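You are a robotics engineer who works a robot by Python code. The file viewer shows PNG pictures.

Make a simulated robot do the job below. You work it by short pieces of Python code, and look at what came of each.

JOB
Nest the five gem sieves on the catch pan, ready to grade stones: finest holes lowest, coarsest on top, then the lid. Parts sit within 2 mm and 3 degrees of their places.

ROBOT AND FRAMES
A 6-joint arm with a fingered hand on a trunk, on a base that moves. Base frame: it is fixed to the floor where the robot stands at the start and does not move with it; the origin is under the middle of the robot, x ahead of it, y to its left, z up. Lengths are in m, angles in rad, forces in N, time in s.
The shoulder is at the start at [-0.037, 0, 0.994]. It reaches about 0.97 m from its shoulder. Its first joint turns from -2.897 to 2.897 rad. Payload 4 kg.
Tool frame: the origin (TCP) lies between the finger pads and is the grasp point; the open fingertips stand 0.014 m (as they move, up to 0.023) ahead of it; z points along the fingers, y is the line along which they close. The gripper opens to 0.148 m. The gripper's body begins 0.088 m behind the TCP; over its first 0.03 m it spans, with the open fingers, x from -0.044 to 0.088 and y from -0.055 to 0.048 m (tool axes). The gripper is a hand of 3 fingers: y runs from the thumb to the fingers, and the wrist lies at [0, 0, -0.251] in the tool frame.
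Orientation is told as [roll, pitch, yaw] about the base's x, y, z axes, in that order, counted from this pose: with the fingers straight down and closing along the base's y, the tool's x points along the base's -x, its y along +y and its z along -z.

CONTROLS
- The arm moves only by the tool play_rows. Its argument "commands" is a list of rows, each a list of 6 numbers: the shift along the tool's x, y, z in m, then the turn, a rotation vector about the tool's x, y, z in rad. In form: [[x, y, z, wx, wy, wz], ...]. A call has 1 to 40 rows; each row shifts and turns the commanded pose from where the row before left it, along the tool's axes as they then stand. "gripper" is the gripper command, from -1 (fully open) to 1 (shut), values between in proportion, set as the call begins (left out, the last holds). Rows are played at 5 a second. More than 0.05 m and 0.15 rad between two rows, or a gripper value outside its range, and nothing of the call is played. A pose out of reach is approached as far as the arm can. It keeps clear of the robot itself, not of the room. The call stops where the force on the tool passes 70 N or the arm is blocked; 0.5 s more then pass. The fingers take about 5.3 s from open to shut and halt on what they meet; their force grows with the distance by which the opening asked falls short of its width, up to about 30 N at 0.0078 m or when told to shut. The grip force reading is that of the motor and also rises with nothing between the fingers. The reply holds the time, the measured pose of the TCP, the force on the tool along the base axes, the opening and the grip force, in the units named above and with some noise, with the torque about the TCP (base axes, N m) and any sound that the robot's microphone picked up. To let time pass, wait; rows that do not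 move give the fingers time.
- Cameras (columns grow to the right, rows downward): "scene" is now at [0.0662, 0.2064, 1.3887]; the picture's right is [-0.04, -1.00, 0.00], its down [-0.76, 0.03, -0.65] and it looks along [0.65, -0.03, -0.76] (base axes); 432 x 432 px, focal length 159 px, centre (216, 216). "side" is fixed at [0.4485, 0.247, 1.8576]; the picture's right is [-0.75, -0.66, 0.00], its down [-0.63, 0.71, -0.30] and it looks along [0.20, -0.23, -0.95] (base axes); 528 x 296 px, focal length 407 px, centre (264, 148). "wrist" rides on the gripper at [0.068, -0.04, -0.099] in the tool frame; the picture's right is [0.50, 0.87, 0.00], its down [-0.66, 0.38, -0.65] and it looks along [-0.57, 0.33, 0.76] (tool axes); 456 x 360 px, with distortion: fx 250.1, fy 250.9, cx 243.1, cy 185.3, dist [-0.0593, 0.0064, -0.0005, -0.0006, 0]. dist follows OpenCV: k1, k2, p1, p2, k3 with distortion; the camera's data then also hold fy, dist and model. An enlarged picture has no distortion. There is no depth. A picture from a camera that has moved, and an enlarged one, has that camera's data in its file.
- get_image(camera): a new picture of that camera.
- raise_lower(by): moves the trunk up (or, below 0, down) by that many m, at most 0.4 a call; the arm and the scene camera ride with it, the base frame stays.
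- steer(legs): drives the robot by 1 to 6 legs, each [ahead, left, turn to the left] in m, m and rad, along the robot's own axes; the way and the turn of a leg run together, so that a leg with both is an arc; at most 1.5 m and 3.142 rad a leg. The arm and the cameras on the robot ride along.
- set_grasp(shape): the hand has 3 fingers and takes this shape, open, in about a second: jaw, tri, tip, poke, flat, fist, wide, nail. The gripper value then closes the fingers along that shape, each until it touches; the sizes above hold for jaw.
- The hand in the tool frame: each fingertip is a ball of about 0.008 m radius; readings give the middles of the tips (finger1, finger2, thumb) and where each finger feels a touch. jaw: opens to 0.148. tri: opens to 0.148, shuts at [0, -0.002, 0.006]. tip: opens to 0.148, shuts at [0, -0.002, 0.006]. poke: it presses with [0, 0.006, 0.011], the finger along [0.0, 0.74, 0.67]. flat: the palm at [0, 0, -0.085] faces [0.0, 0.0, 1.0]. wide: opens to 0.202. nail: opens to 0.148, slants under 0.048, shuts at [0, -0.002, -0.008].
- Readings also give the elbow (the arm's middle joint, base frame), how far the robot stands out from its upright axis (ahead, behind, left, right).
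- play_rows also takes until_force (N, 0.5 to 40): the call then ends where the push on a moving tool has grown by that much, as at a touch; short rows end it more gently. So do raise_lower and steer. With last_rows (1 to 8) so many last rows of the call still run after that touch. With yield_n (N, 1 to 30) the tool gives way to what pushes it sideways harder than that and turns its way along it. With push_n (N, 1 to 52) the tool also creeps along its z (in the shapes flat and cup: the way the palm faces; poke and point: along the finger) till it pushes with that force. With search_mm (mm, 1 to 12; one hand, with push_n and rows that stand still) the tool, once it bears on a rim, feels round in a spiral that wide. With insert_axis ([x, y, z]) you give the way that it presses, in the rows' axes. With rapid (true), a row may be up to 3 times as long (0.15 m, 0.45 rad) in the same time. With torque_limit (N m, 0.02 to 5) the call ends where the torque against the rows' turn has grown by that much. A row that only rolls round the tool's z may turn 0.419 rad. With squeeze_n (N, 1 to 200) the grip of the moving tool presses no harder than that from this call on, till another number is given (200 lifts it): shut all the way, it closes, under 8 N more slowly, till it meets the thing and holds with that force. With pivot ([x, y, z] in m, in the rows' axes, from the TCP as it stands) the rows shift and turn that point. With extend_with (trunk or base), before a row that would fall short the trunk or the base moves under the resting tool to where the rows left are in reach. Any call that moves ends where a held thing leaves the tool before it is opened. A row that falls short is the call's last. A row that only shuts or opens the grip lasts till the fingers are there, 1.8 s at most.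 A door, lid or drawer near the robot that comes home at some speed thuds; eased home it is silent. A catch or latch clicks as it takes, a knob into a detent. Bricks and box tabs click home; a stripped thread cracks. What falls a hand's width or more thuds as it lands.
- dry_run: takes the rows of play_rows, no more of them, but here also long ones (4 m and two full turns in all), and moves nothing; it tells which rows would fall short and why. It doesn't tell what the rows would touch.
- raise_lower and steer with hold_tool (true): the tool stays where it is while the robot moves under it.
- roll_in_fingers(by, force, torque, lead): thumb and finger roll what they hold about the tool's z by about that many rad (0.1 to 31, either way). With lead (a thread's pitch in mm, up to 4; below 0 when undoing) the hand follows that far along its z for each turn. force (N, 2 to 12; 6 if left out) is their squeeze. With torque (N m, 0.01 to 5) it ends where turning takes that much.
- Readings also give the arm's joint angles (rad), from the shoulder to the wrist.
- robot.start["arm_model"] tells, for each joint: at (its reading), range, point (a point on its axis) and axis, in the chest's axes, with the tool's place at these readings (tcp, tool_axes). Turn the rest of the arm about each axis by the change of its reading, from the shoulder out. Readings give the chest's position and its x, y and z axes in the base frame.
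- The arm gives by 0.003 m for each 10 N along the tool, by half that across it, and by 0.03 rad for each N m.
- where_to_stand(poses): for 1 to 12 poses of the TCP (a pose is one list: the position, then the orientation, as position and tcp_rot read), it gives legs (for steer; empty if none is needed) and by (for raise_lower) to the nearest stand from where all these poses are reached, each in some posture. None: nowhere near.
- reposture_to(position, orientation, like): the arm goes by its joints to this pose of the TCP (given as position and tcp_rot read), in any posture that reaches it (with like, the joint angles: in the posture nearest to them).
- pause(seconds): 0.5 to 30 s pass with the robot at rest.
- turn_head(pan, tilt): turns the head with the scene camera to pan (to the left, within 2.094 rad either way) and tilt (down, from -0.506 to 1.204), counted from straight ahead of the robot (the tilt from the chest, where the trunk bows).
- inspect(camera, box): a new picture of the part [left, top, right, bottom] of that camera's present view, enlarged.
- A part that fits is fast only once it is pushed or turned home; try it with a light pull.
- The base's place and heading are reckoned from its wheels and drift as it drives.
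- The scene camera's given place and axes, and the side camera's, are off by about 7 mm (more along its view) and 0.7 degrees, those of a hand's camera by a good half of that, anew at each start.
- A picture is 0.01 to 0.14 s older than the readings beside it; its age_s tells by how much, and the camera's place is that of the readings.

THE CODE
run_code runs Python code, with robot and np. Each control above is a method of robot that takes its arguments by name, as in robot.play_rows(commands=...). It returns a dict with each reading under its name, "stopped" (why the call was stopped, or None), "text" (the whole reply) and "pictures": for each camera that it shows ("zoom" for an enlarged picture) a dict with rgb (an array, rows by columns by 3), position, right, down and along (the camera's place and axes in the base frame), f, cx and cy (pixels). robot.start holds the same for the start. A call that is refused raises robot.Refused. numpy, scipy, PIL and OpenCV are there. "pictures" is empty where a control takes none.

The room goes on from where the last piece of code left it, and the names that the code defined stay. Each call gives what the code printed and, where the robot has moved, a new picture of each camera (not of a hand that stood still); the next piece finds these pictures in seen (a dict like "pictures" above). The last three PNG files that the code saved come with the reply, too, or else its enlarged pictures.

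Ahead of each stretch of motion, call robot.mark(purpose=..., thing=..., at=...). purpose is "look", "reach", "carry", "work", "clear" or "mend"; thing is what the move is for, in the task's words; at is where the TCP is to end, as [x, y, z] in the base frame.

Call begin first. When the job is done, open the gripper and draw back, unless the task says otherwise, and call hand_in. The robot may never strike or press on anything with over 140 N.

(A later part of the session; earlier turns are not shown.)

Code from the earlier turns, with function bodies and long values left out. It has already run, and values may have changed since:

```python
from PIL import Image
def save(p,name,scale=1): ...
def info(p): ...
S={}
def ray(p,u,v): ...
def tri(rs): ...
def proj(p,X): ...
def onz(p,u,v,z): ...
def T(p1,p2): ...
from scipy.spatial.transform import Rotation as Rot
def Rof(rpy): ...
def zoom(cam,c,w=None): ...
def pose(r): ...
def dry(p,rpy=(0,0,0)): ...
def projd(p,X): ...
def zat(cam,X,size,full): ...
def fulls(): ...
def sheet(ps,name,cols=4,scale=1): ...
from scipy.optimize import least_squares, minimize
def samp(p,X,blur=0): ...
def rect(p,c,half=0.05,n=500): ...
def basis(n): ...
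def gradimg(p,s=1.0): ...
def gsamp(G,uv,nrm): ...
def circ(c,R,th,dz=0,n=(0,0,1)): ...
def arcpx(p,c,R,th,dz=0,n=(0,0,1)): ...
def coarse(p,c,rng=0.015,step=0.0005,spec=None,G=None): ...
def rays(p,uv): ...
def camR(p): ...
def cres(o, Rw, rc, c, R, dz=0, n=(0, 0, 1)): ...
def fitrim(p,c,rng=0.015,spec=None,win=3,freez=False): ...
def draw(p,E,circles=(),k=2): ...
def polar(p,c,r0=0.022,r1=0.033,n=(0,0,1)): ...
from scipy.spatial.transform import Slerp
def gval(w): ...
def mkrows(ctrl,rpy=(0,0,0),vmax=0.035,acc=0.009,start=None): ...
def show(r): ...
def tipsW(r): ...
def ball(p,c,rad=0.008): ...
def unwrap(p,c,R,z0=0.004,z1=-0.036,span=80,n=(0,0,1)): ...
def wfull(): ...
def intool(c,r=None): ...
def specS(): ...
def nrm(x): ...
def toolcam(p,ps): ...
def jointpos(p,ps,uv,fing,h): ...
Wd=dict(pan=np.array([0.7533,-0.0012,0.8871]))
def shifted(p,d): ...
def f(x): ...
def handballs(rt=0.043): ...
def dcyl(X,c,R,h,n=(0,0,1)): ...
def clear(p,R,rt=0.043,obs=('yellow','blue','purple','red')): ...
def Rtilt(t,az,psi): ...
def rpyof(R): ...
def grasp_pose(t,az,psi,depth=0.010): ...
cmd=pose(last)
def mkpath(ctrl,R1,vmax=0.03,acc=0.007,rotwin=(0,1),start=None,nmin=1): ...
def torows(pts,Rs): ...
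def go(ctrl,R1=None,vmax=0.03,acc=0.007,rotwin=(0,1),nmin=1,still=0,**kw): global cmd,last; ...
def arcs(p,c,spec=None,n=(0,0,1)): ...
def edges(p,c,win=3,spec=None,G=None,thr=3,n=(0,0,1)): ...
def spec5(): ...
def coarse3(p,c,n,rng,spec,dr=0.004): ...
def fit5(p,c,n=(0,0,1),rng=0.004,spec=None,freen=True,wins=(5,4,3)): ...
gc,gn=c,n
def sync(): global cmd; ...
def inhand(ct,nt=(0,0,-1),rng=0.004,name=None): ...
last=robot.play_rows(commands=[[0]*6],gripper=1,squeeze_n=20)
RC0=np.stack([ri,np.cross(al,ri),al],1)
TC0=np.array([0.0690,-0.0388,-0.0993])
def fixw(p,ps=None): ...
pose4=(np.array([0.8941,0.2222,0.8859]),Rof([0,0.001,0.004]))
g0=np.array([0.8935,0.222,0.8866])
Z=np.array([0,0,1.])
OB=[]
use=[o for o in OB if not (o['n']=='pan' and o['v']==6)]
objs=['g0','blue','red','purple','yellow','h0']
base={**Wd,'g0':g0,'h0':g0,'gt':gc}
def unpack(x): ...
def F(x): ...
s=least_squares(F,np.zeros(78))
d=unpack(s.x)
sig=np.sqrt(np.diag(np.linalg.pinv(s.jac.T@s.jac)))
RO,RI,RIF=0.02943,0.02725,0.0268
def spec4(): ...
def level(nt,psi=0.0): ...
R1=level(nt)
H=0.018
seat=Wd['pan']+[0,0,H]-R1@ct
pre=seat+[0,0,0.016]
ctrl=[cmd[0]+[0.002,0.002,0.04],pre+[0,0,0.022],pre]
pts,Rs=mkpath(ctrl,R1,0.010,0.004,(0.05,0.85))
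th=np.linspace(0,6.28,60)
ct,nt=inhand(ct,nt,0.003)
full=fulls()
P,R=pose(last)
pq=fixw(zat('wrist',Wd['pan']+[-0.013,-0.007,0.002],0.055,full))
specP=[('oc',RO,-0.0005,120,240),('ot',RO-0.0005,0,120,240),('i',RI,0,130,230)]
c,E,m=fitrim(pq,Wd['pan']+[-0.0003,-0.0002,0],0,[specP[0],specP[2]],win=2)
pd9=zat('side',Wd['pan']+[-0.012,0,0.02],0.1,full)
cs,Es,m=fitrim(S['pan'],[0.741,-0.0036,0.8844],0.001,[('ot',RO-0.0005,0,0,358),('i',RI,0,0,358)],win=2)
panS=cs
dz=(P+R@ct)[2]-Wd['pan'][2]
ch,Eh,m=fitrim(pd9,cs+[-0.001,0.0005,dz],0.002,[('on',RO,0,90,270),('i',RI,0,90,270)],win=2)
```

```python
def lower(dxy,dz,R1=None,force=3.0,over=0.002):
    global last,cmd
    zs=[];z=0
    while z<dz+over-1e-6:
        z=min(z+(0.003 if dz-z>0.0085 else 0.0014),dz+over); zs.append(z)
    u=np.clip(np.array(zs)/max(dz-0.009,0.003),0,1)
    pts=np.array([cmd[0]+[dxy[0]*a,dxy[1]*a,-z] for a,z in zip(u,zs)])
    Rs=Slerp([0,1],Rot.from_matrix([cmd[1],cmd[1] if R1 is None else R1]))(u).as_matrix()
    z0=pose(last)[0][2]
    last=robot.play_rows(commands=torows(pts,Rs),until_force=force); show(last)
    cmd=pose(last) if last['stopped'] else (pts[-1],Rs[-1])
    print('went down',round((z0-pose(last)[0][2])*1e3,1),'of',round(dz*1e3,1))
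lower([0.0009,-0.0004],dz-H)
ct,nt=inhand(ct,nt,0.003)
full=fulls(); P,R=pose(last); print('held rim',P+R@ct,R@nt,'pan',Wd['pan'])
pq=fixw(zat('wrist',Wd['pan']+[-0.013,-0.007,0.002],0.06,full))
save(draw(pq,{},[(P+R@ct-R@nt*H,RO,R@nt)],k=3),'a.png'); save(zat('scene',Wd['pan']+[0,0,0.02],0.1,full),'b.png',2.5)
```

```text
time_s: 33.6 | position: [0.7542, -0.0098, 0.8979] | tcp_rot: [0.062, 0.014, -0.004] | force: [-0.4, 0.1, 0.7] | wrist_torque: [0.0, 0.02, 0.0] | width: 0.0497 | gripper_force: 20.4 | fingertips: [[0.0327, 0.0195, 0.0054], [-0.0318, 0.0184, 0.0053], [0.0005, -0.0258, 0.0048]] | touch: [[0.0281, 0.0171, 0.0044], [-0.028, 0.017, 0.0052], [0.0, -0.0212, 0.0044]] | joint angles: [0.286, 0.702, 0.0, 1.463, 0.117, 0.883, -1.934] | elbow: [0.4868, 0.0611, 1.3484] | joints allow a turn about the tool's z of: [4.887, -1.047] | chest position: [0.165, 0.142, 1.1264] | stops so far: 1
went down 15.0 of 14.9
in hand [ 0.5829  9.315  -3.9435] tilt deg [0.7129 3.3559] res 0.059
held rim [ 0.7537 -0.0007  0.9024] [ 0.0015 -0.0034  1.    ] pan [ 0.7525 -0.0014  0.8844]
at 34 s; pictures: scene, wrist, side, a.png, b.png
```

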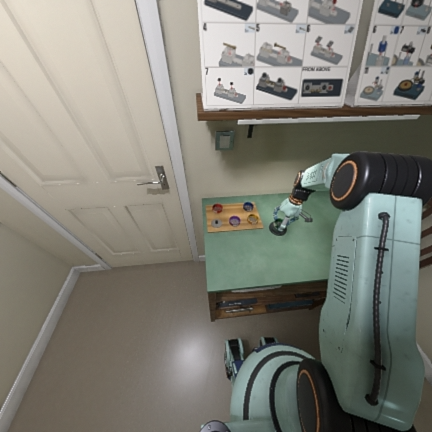

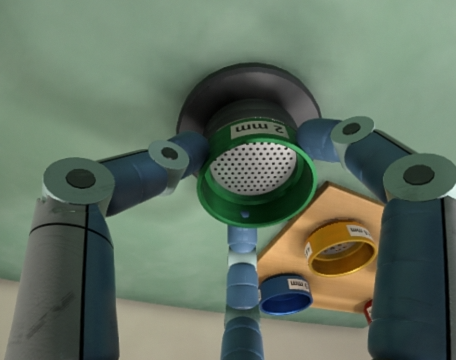

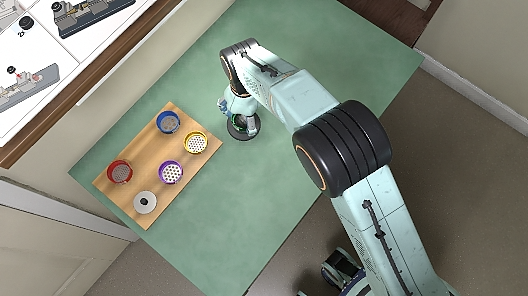

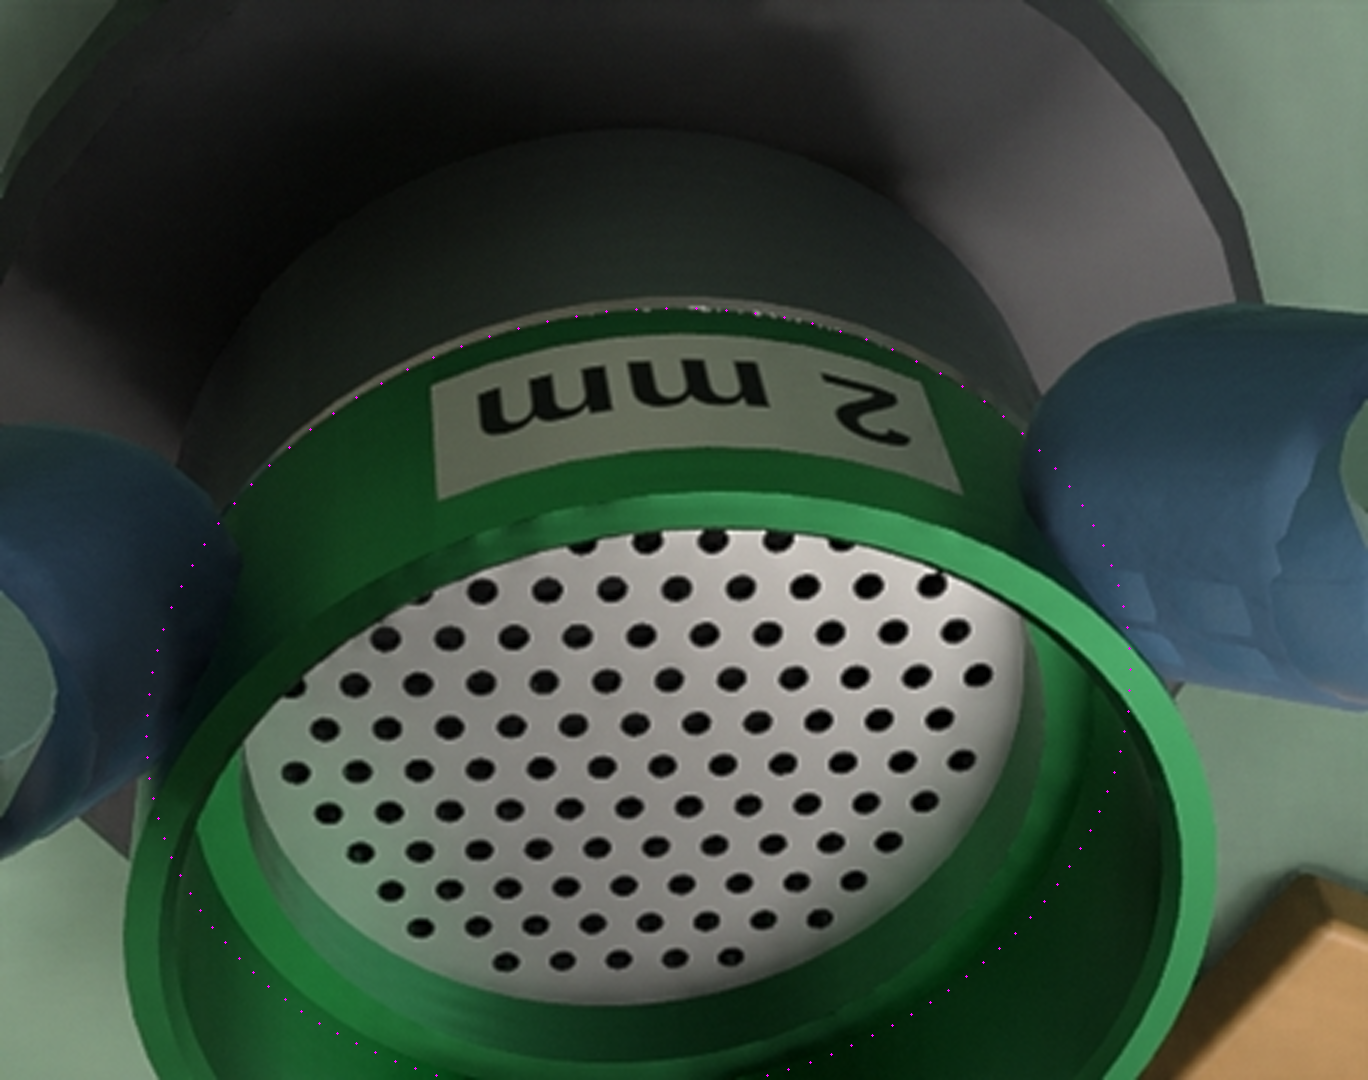

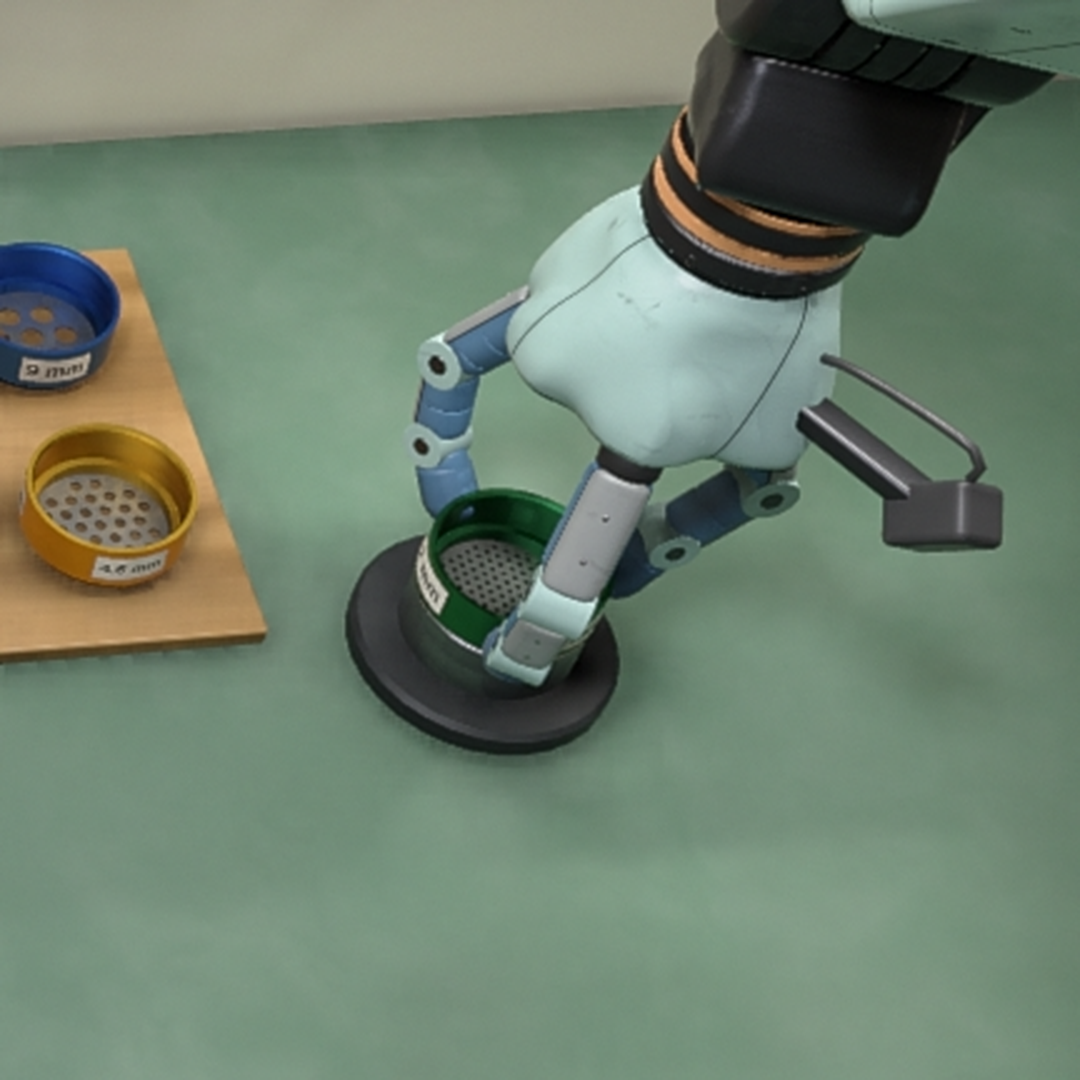

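```python
RD=Rof([0,0,0]); fl=lambda v:[float(x) for x in v]
label=dict(green='2 mm sieve (green)',red='3.2 mm sieve (red)',yellow='4.6 mm sieve (yellow)',purple='6.4 mm sieve (purple)',blue='9 mm sieve (blue)',lid='lid')
def release(n,w=0.075):
    global last
    robot.mark(purpose='clear',thing=label[n],at=fl(cmd[0]))
    last=robot.play_rows(commands=[[0]*6],gripper=gval(w)); show(last)
def reach(n,R1=RD,off=(0,0,0)):
    g=Wd[n]+[0,0,-0.0052]+np.array(off); p=cmd[0]
    ctrl=[p+[0,0,0.012],p+[0,0,0.052],g+[0,0,0.058],g+[0,0,0.012],g]
    robot.mark(purpose='reach',thing=label[n],at=fl(g))
    go(ctrl,R1,0.032,0.006,(0.12,0.75))
release('green',0.077)
assert last['width']>0.072
reach('red')
ct,nt=inhand(intool(Wd['red']),(0,0,-1),0.004,'a.png')
full=fulls(); save(zat('side',panS+[0,0,0.01],0.1,full),'b.png',2.5)
```

```text
time_s: 34.8 | position: [0.754, -0.0097, 0.8979] | tcp_rot: [0.062, 0.014, -0.004] | force: [1.0, 1.1, 0.2] | mean force: [0.07, -0.13, 0.74] | wrist_torque: [0.0, -0.02, 0.02] | width: 0.0782 | gripper_force: 0.1 | fingertips: [[0.0403, 0.0244, 0.0057], [-0.0411, 0.024, 0.0058], [0.0002, -0.0472, 0.006]] | joint angles: [0.286, 0.702, 0.0, 1.463, 0.119, 0.883, -1.934] | elbow: [0.4868, 0.0611, 1.3484] | joints allow a turn about the tool's z of: [4.887, -1.047] | chest position: [0.1651, 0.142, 1.1264] | stops so far: 1
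time_s: 39.0 | position: [0.8905, 0.3038, 0.8759] | tcp_rot: [0.004, -0.001, -0.002] | force: [-0.1, 1.1, -0.9] | wrist_torque: [-0.01, 0.02, -0.01] | width: 0.0776 | gripper_force: 0.1 | fingertips: [[0.0412, 0.0229, 0.006], [-0.0411, 0.024, 0.0058], [0.0002, -0.0472, 0.006]] | joint angles: [-0.236, 1.18, 0.0, 0.532, -0.03, 1.299, -1.33] | elbow: [0.5593, 0.221, 1.1802] | joints allow a turn about the tool's z of: [4.189, -1.571] | chest position: [0.1651, 0.142, 1.1264] | stops so far: 1
   meas-cmd [-1.6949  0.8673 -1.9347] [ 0.004 -0.001 -0.002]
in hand [-1.2013  0.2044 -6.4147] tilt deg [-0.0802  0.2132] res 0.046
at 39 s; pictures: scene, wrist, side, a.png, b.png
```

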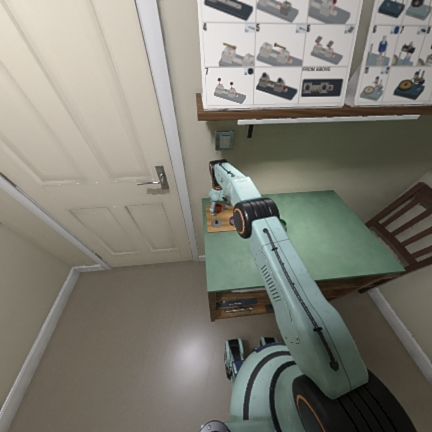

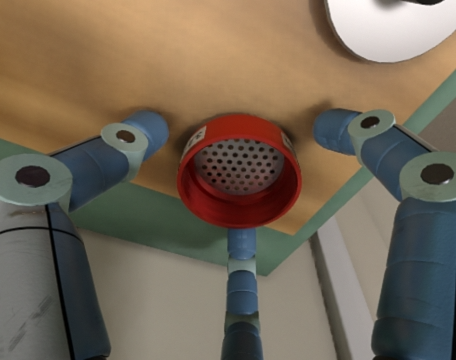

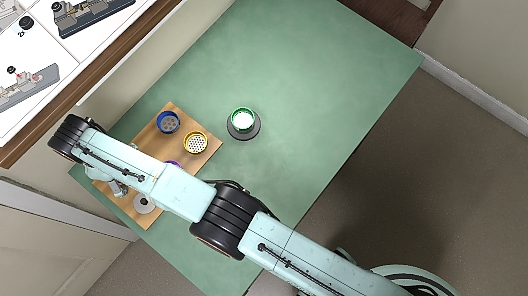

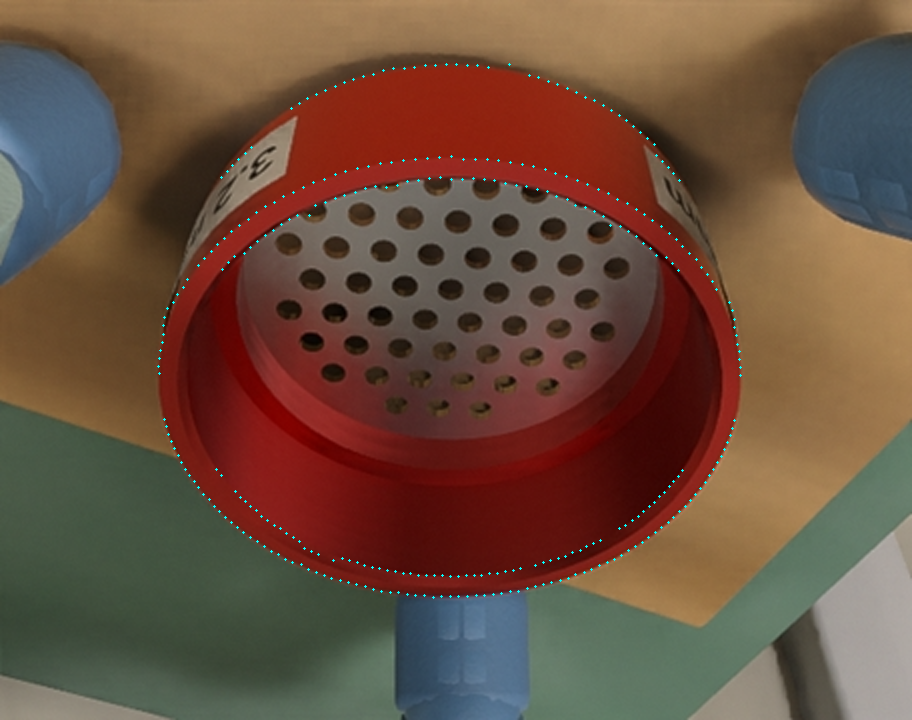

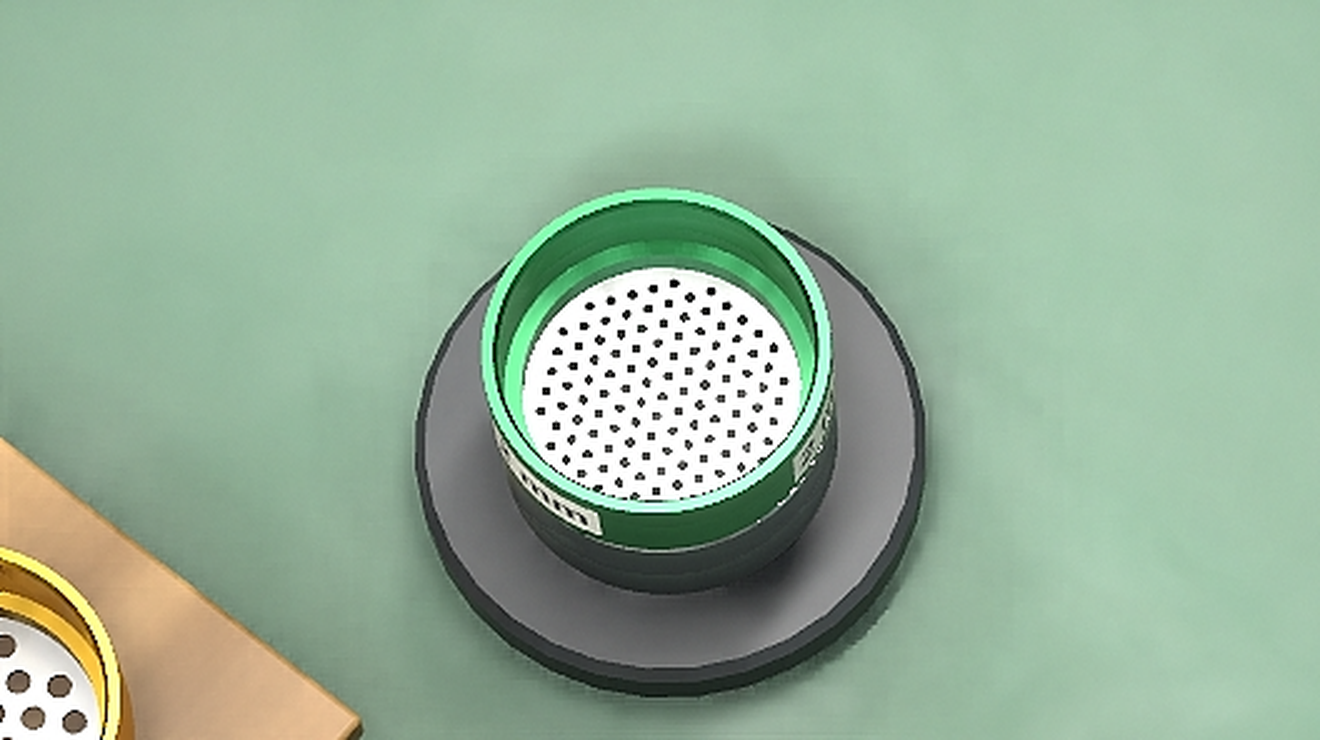

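```python
def grip(sq=15):
    global last
    last=robot.play_rows(commands=[[0]*6],gripper=1,squeeze_n=sq); show(last)
STK=np.array([0.7527,-0.0012,0.8844])
def carry(n,k,R1,ct,hh=H,gap=0.016):
    p=cmd[0]; seat=STK+[0,0,k*H+hh]-R1@ct; pre=seat+[0,0,gap+0.001]
    robot.mark(purpose='carry',thing=label[n]+' onto the stack',at=fl(seat))
    zt=pre[2]+0.022
    ctrl=[p+[0,0,0.010],[p[0],p[1],max(p[2]+0.052,zt-0.02)],[pre[0],pre[1],zt],pre]
    pts,Rs=mkpath(ctrl,R1,0.028,0.005)
    mn=min(dcyl(np.vstack([circ(q+R@ct,r_,th,dz) for r_,dz in [(RO,-hh),(0.026,-hh-0.006),(0.013,-hh-0.006),(0.046,-0.02 if n!='lid' else 0)]]),STK+[0,0,k*H],RO,0.15).min() for q,R in zip(pts,Rs))
    print('least gap to stack',round(mn*1e3,1),'top z',pts[:,2].max()); assert mn>0.008
    go(ctrl,R1,0.028,0.005,(0.1,0.9))
def align(k):
    full=fulls(); P,R=pose(last); hc=P+R@ct; top=STK+[0,0,k*H]
    pq=fixw(zat('wrist',top+[-0.013,-0.007,0.002],0.058,full))
    c,E,m=fitrim(pq,top,0.003,[('on',RO,0,120,240),('i',RI,0,130,230),('b',RO,-H,125,235)],win=4); print('wrist: lower rim',c,round(m,3),'offset',(c-hc)*1e3,'n',R@nt)
    dz=hc[2]-STK[2]; pd=zat('side',panS+[0,0,dz-0.01],0.1,full)
    ch,Eh,m=fitrim(pd,panS+[hc[0]-c[0],hc[1]-c[1],dz],0.0012,[('on',RO,0,90,205),('i',RI,0,90,205)],win=2); print('side offset to pan axis',(panS-ch)[:2]*1e3,round(m,3))
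    sheet([draw(pq,E,k=2),draw(pd,Eh,k=2)],'a.png',2)
    return c-hc
def sidetop(k):
    full=fulls(); p=zat('side',panS+[0,0,k*H-0.01],0.1,full)
    c,E,m=fitrim(p,panS+[0,0,k*H],0.0015,[('on',RO,0,0,358),('i',RI,0,0,358)],win=2); print('top rim off the pan axis (mm)',(c-panS)[:2]*1e3,round(m,3)); return p
sidetop(1)
grip(15); ct,nt=inhand(ct,nt,0.003)
assert -0.009<ct[2]<-0.003 and last['gripper_force']>10
carry('red',1,level(nt),ct)
if not last['stopped']:
    ct,nt=inhand(ct,nt,0.003); off=align(1)
```

```text
top rim off the pan axis (mm) [ 0.7626 -0.4089] 0.152
time_s: 40.7 | position: [0.8906, 0.3038, 0.8758] | tcp_rot: [0.004, -0.001, -0.002] | force: [0.3, 0.2, -0.5] | mean force: [-0.1, 0.1, 0.09] | wrist_torque: [-0.01, -0.01, -0.03] | width: 0.0534 | gripper_force: 14.8 | fingertips: [[0.0296, 0.017, 0.0062], [-0.03, 0.0181, 0.0061], [0.0, -0.0343, 0.0067]] | touch: [[0.0255, 0.0155, 0.0062], [-0.0259, 0.0155, 0.006], [0.0003, -0.029, 0.0062]] | joint angles: [-0.236, 1.18, 0.0, 0.532, -0.03, 1.297, -1.33] | elbow: [0.5593, 0.221, 1.1802] | joints allow a turn about the tool's z of: [4.189, -1.571] | chest position: [0.1651, 0.142, 1.1264] | stops so far: 1
in hand [-0.2285  0.9376 -7.0643] tilt deg [-0.2511  0.2779] res 0.042
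least gap to stack 11.0 top z 0.9454539771273193
time_s: 45.2 | position: [0.7516, -0.0015, 0.9307] | tcp_rot: [0.004, -0.001, -0.002] | force: [0.0, 0.0, -0.5] | wrist_torque: [0.01, -0.01, 0.0] | width: 0.0534 | gripper_force: 15.4 | fingertips: [[0.0296, 0.017, 0.0062], [-0.03, 0.0181, 0.0061], [0.0, -0.0343, 0.0067]] | touch: [[0.0251, 0.0152, 0.006], [-0.0264, 0.015, 0.0058], [-0.0004, -0.0287, 0.0063]] | joint angles: [0.251, 0.623, 0.0, 1.504, 0.047, 0.885, -1.852] | elbow: [0.4727, 0.0777, 1.369] | joints allow a turn about the tool's z of: [4.887, -1.047] | chest position: [0.1651, 0.142, 1.1264] | stops so far: 1
   meas-cmd [-0.9025  0.6034  0.3697] [-0.0008  0.0034 -0.002 ]
in hand [-0.1564  0.8957 -7.142 ] tilt deg [-0.0054  0.2139] res 0.045
wrist: lower rim [ 0.7533 -0.0021  0.9024] 0.046 offset [  1.5838  -1.4221 -35.4457] n [-0.0009 -0.0003  1.    ]
side offset to pan axis [ 0.6832 -1.3102] 0.127
at 45 s; pictures: scene, wrist, side
```

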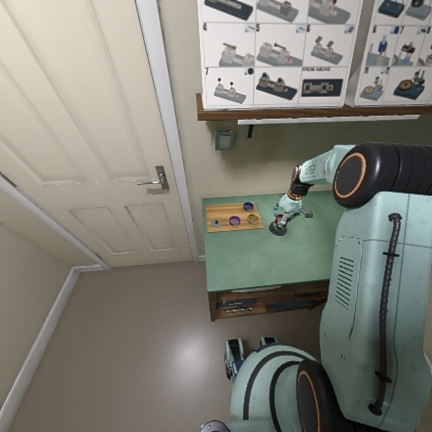

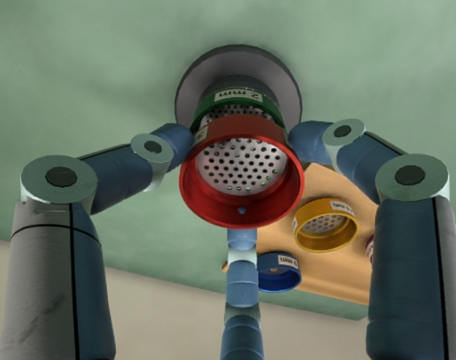

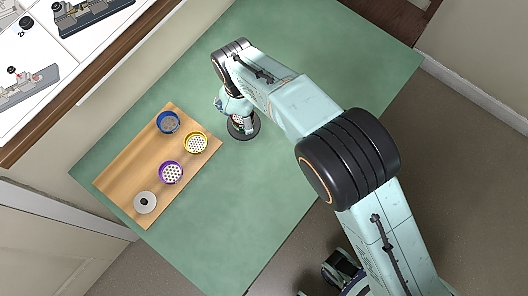

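```python
def seated(k,hh=H):
    full=fulls(); P,R=pose(last); hc=P+R@ct; top=STK+[0,0,k*H]; print('held rim',hc,R@nt,'gap mm',round((hc[2]-hh-top[2])*1e3,1))
    pq=fixw(zat('wrist',top+[-0.013,-0.007,0.002],0.06,full)); save(pq,'seat%d.png'%k,2.5); save(zat('scene',top,0.1,full),'seat%ds.png'%k,2.5)
lower([0.0012,-0.00135],-off[2]-H,over=0.0015)
ct,nt=inhand(ct,nt,0.003); seated(1)
```

```text
time_s: 48.0 | position: [0.7529, -0.0023, 0.9135] | tcp_rot: [0.004, -0.001, -0.002] | force: [0.8, 0.4, 0.6] | wrist_torque: [-0.01, 0.03, -0.01] | width: 0.0534 | gripper_force: 14.6 | fingertips: [[0.0296, 0.017, 0.0062], [-0.03, 0.0181, 0.0061], [0.0, -0.0343, 0.0067]] | touch: [[0.0258, 0.0151, 0.006], [-0.0262, 0.0154, 0.0055], [-0.0002, -0.0291, 0.0062]] | joint angles: [0.251, 0.653, 0.0, 1.503, 0.049, 0.857, -1.854] | elbow: [0.4787, 0.0752, 1.3608] | joints allow a turn about the tool's z of: [4.712, -1.047] | chest position: [0.165, 0.1421, 1.1264] | stops so far: 1 | stopped in row 11: the force on the tool changed by as much as was asked; the commanded pose now lies on the row's line, as far along as the tool got
went down 17.2 of 17.4
in hand [-0.182   0.9438 -7.3283] tilt deg [-0.1482  0.2402] res 0.046
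held rim [ 0.7531 -0.0014  0.9208] [0.0016 0.0002 1.    ] gap mm 0.4
at 48 s; pictures: scene, wrist, side, seat1.png, seat1s.png
```

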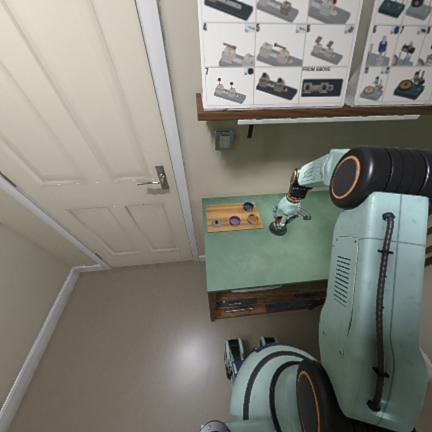

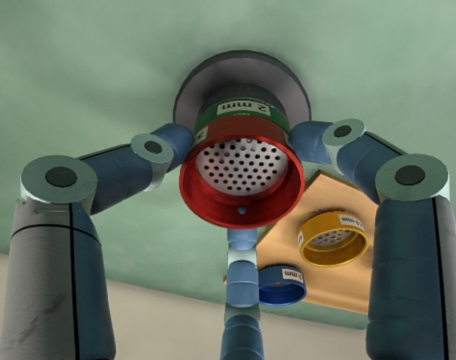

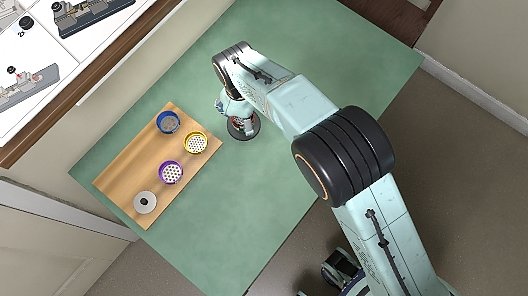

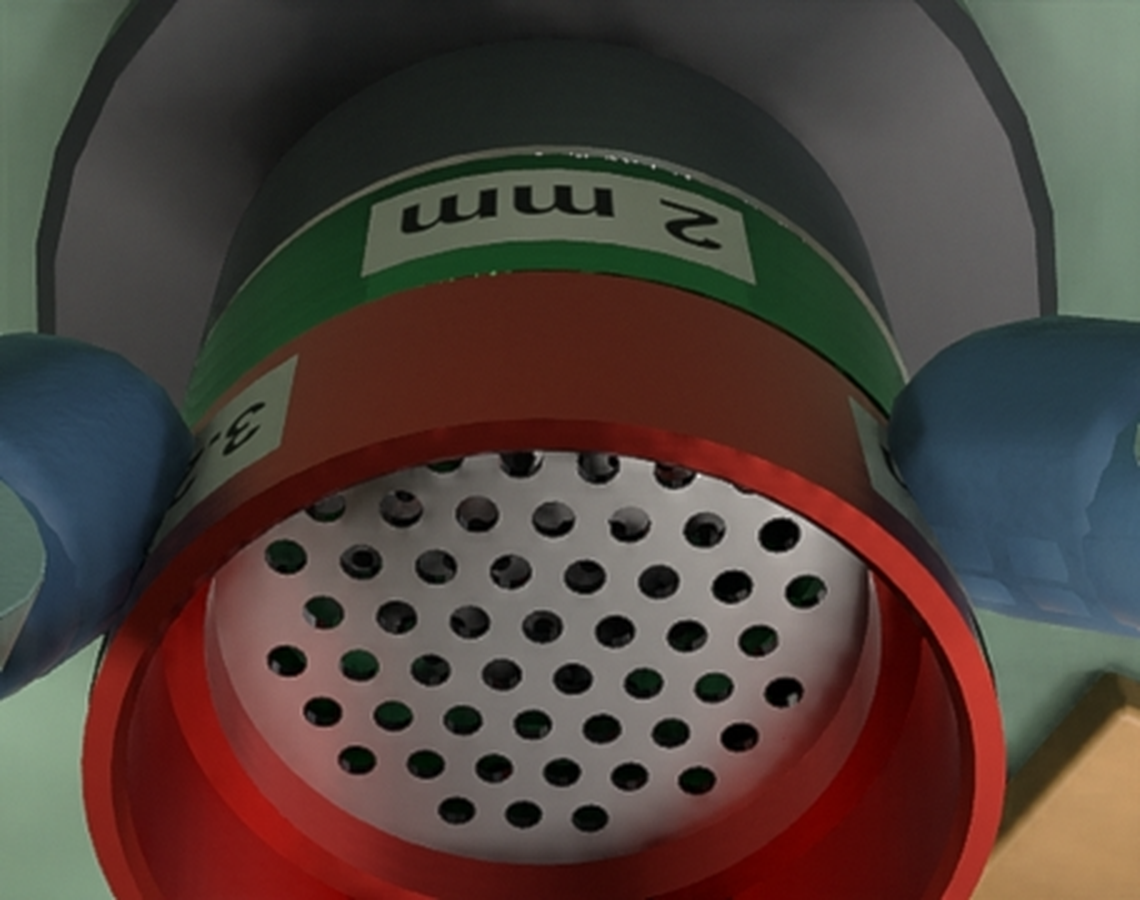

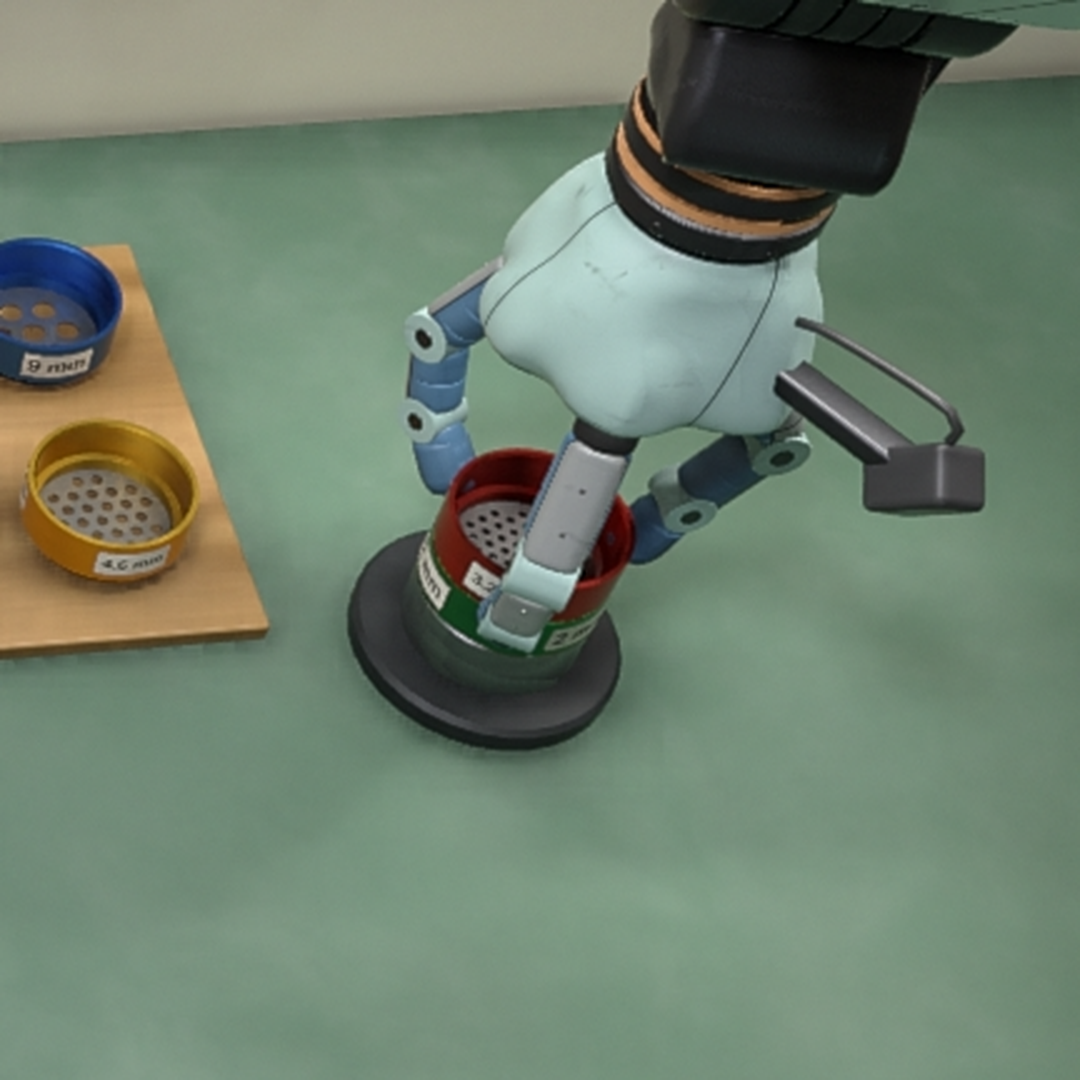

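```python
cmd=(cmd[0],level(np.array([np.radians(-0.2511),np.radians(0.2779),-1])))
def lower(dxy,dz,R1=None,force=3.0,over=0.0015):
    global last,cmd
    zs=[];z=0
    while z<dz+over-1e-6:
        z=min(z+(0.003 if dz-z>0.0085 else 0.0016),dz+over); zs.append(z)
    u=np.clip(np.array(zs)/max(dz-0.009,0.003),0,1)
    pts=np.array([cmd[0]+[dxy[0]*a,dxy[1]*a,-z] for a,z in zip(u,zs)])
    Rs=Slerp([0,1],Rot.from_matrix([cmd[1],cmd[1] if R1 is None else R1]))(u).as_matrix()
    z0=pose(last)[0][2]
    last=robot.play_rows(commands=torows(pts,Rs),until_force=force); show(last)
    cmd=(np.r_[pts[-1][:2],pose(last)[0][2]] if last['stopped'] else pts[-1],Rs[-1])
    print('went down',round((z0-pose(last)[0][2])*1e3,1),'of',round(dz*1e3,1))
def shelfgap(q):
    w=q+[0,0,0.251]; xs=0.79+ (0.3-w[1])*0.04
    return np.hypot(max(xs-w[0],0),max(1.33-w[2],0))-0.06
def reach(n,k,others,R1=RD,g=None,rt=0.046):
    g=Wd[n]+[0,0,-0.0048] if g is None else g; p=cmd[0]
    ctrl=[p+[0,0,0.012],p+[0,0,0.048],[g[0],g[1],max(g[2]+0.058,p[2]+0.036)],g+[0,0,0.012],g]
    pts,Rs=mkpath(ctrl,R1,0.03,0.006,(0.12,0.75)); B=handballs(0.046)
    mn=min((dcyl(B[:,:3]@R.T+q,STK+[0,0,k*H],RO,0.15)-B[:,3]).min() for q,R in zip(pts,Rs))
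    mo=min([1]+[(dcyl(B[:,:3]@R.T+q,Wd[o],RO,0.024)-B[:,3]).min() for q,R in zip(pts,Rs) for o in others])
    sg=min(shelfgap(q) for q in pts); print('gaps: stack %.1f others %.1f shelf %.1f'%(mn*1e3,mo*1e3,sg*1e3)); assert min(mn,mo)>0.005 and sg>0.015
    robot.mark(purpose='reach',thing=label[n],at=fl(g))
    go(ctrl,R1,0.03,0.006,(0.12,0.75))
release('red',0.074)
assert last['width']>0.07
reach('yellow',2,['yellow','blue','purple'])
ct,nt=inhand(intool(Wd['yellow']),(0,0,-1),0.004,'y.png')
save(sidetop(2),'top2.png',2)
```

```text
time_s: 49.0 | position: [0.7529, -0.0023, 0.9131] | tcp_rot: [0.004, -0.001, -0.002] | force: [0.7, -0.3, 0.0] | mean force: [-0.2, 0.34, 0.56] | wrist_torque: [-0.01, 0.0, 0.01] | width: 0.0737 | gripper_force: 0.1 | fingertips: [[0.0395, 0.0212, 0.0051], [-0.0385, 0.0227, 0.0055], [0.0003, -0.0435, 0.0067]] | joint angles: [0.253, 0.653, 0.0, 1.503, 0.049, 0.857, -1.854] | elbow: [0.4787, 0.0752, 1.3608] | joints allow a turn about the tool's z of: [4.712, -1.047] | chest position: [0.165, 0.142, 1.1264] | stops so far: 1
gaps: stack 7.3 others 8.1 shelf 65.1
time_s: 51.9 | position: [0.8074, 0.119, 0.8768] | tcp_rot: [-0.001, 0.006, -0.003] | force: [-0.1, 0.7, -0.3] | wrist_torque: [0.02, 0.01, -0.01] | width: 0.0737 | gripper_force: 0.1 | fingertips: [[0.0395, 0.0212, 0.0051], [-0.0385, 0.0227, 0.0055], [0.0003, -0.0435, 0.0067]] | joint angles: [0.03, 0.796, 0.0, 1.326, 0.003, 0.89, -1.604] | elbow: [0.5175, 0.1316, 1.3168] | joints allow a turn about the tool's z of: [4.538, -1.396] | chest position: [0.165, 0.142, 1.1264] | stops so far: 1
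   meas-cmd [ 1.7603 -2.2426 -1.4347] [-0.001  0.006 -0.003]
in hand [ 2.3991  1.998  -5.3914] tilt deg [ 0.2672 -0.0461] res 0.046
top rim off the pan axis (mm) [ 1.0416 -0.713 ] 0.141
at 52 s; pictures: scene, wrist, side, y.png, top2.png
```

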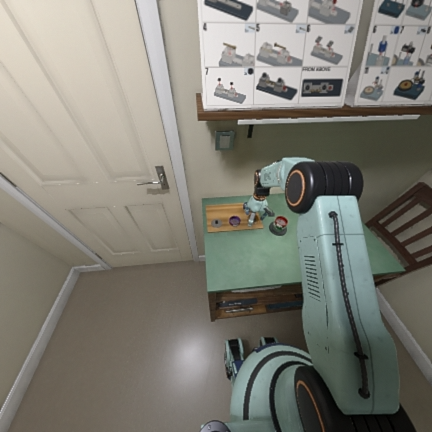

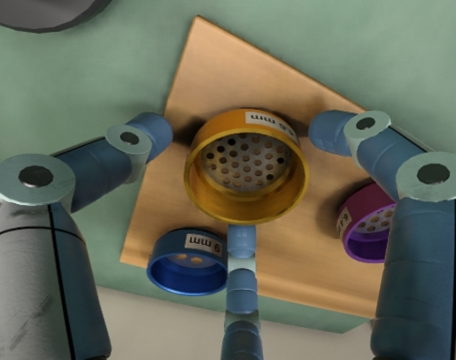

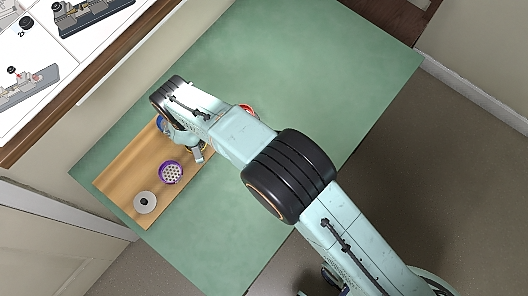

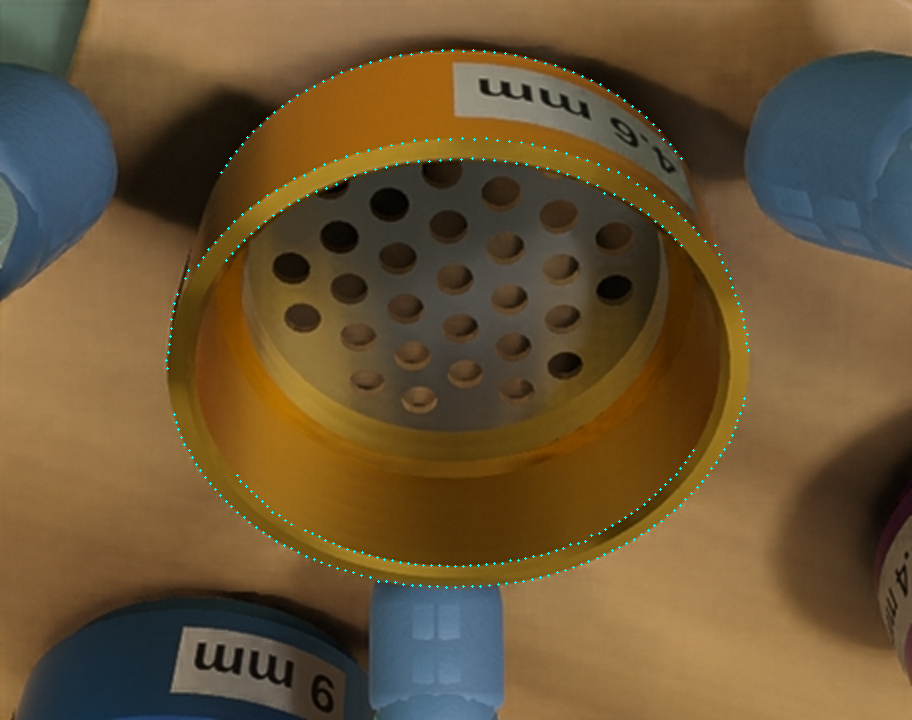

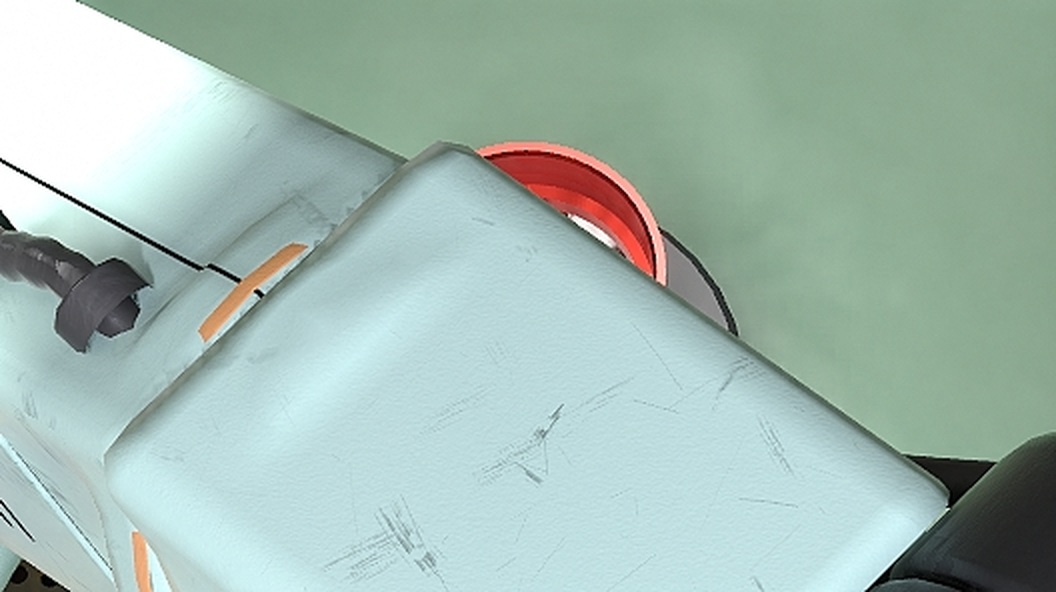

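```python
def carry(n,k,R1,ct,hh=H,gap=0.016,others=()):
    p=cmd[0]; seat=STK+[0,0,k*H+hh]-R1@ct; pre=seat+[0,0,gap+0.001]
    zt=pre[2]+0.018
    for lift in np.arange(0.052,0.2,0.004):
        ctrl=[p+[0,0,0.010],p+[0,0,lift],[pre[0],pre[1],zt],pre]
        pts,Rs=mkpath(ctrl,R1,0.004,0.005)
        Xs=[np.vstack([circ(q+R@ct,r_,th,dz) for r_,dz in [(RO,-hh),(0.026,-hh-0.006),(0.013,-hh-0.006),(0.046,-0.02) if n!='lid' else (RO,0)]]) for q,R in zip(pts,Rs)]
        gaps=np.array([dcyl(X,STK+[0,0,k*H],RO,0.15).min() for X in Xs]); far=np.linalg.norm(pts[:,:2]-pre[:2],axis=1)>0.01
        if gaps[far].min()>0.016: break
    mo=min([1]+[dcyl(X,Wd[o],RO,0.024).min() for X in Xs for o in others]); sg=min(shelfgap(q) for q in pts)
    print('gaps: stack %.1f others %.1f shelf %.1f top z %.3f'%(gaps.min()*1e3,mo*1e3,sg*1e3,pts[:,2].max())); assert gaps.min()>0.008 and mo>0.008 and sg>0.015
    robot.mark(purpose='carry',thing=label[n]+' onto the stack',at=fl(seat))
    go(ctrl,R1,0.028,0.005,(0.1,0.9))
grip(15); sync(); ct,nt=inhand(ct,nt,0.003)
assert -0.009<ct[2]<-0.003 and last['gripper_force']>10
carry('yellow',2,level(nt),ct,others=['blue','purple'])
if not last['stopped']:
    ct,nt=inhand(ct,nt,0.003); off=align(2); Image.open('a.png').save('al2.png')
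```

```text
time_s: 53.3 | position: [0.8075, 0.119, 0.8768] | tcp_rot: [-0.001, 0.004, -0.003] | force: [0.1, 0.0, -0.6] | mean force: [-0.03, 0.13, 0.2] | wrist_torque: [-0.01, -0.02, 0.02] | width: 0.0548 | gripper_force: 15.2 | fingertips: [[0.0313, 0.0166, 0.005], [-0.0298, 0.0166, 0.0065], [0.0, -0.0342, 0.005]] | touch: [[0.0251, 0.0144, 0.0053], [-0.0254, 0.0154, 0.0058], [-0.0001, -0.0291, 0.0053]] | joint angles: [0.03, 0.794, 0.0, 1.328, 0.003, 0.888, -1.604] | elbow: [0.5175, 0.1316, 1.3168] | joints allow a turn about the tool's z of: [4.538, -1.396] | chest position: [0.1651, 0.142, 1.1264] | stops so far: 1
in hand [ 0.7454  0.8161 -6.6476] tilt deg [-0.0758 -0.4288] res 0.047
gaps: stack 11.0 others 16.8 shelf 64.9 top z 0.959
time_s: 56.2 | position: [0.7527, -0.0003, 0.9508] | tcp_rot: [-0.008, 0.005, -0.005] | force: [0.9, 0.4, -0.6] | wrist_torque: [-0.06, 0.01, 0.04] | width: 0.0548 | gripper_force: 14.8 | fingertips: [[0.0313, 0.0166, 0.005], [-0.0298, 0.0166, 0.0065], [0.0, -0.0342, 0.005]] | touch: [[0.0266, 0.0147, 0.0051], [-0.0248, 0.015, 0.0061], [0.0001, -0.0291, 0.0052]] | joint angles: [0.246, 0.593, 0.0, 1.492, 0.031, 0.927, -1.834] | elbow: [0.4637, 0.083, 1.3808] | joints allow a turn about the tool's z of: [4.712, -1.047] | chest position: [0.1651, 0.142, 1.1264] | stops so far: 1
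   meas-cmd [-0.7542  1.7658  2.0403] [-0.0005  0.0063 -0.005 ]
in hand [ 0.6754  1.0407 -6.7312] tilt deg [-0.1754 -0.1184] res 0.045
wrist: lower rim [ 0.754  -0.0018  0.9204] 0.047 offset [  1.8942  -2.5533 -37.126 ] n [0.0081 0.0059 0.9999]
side offset to pan axis [ 0.2901 -1.9856] 0.185
at 56 s; pictures: scene, wrist, side
```

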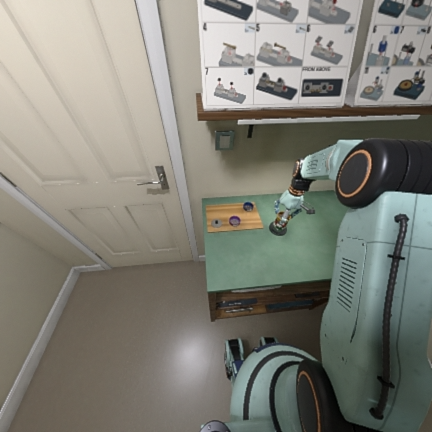

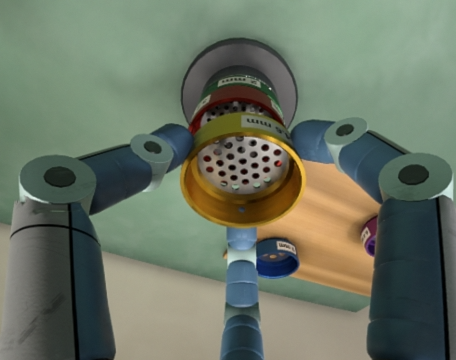

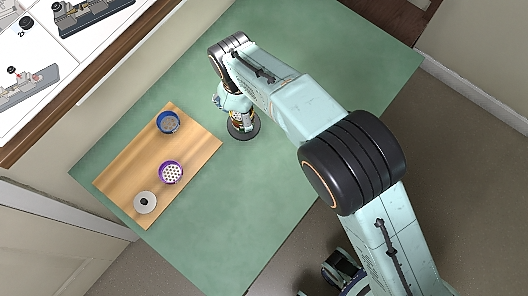

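```python
def stackcheck(k,held=True,size=0.075):
    full=fulls(); pq=fixw(zat('wrist',STK+[-0.015,-0.009,k*H*0.5],size,full)); EE={}
    c0,E,m=fitrim(pq,STK,0.002,[('oc',RO,-0.0005,122,238),('ft',RO,-0.0215,125,235)],win=3); EE.update(E); print('pan',c0,round(m,3))
    for j in range(1,k+1):
        c,E,m=fitrim(pq,c0+[0,0,j*H],0.001,[('t%d'%j,RO,0,120,240)],win=3); EE.update(E); print(j,(c-c0)*1e3,round(m,3))
    save(draw(pq,EE,k=3),'chk.png'); return c0
c0=stackcheck(2); P,R=pose(last); print('held',(P+R@ct-c0)*1e3,'spigot',(P+R@ct-R@nt*0.022-c0)*1e3)
Image.open('al2.png').resize((1760,600)).save('al2.png')
```

```text
pan [ 0.7529 -0.0016  0.8844] 0.062
1 [ 1.0624 -0.2373 18.    ] 0.069
2 [ 1.1258 -0.1009 36.    ] 0.031
held [-0.7921  2.432  73.126 ] spigot [-0.9701  2.3024 51.1271]
at 56 s; pictures: chk.png, al2.png
```

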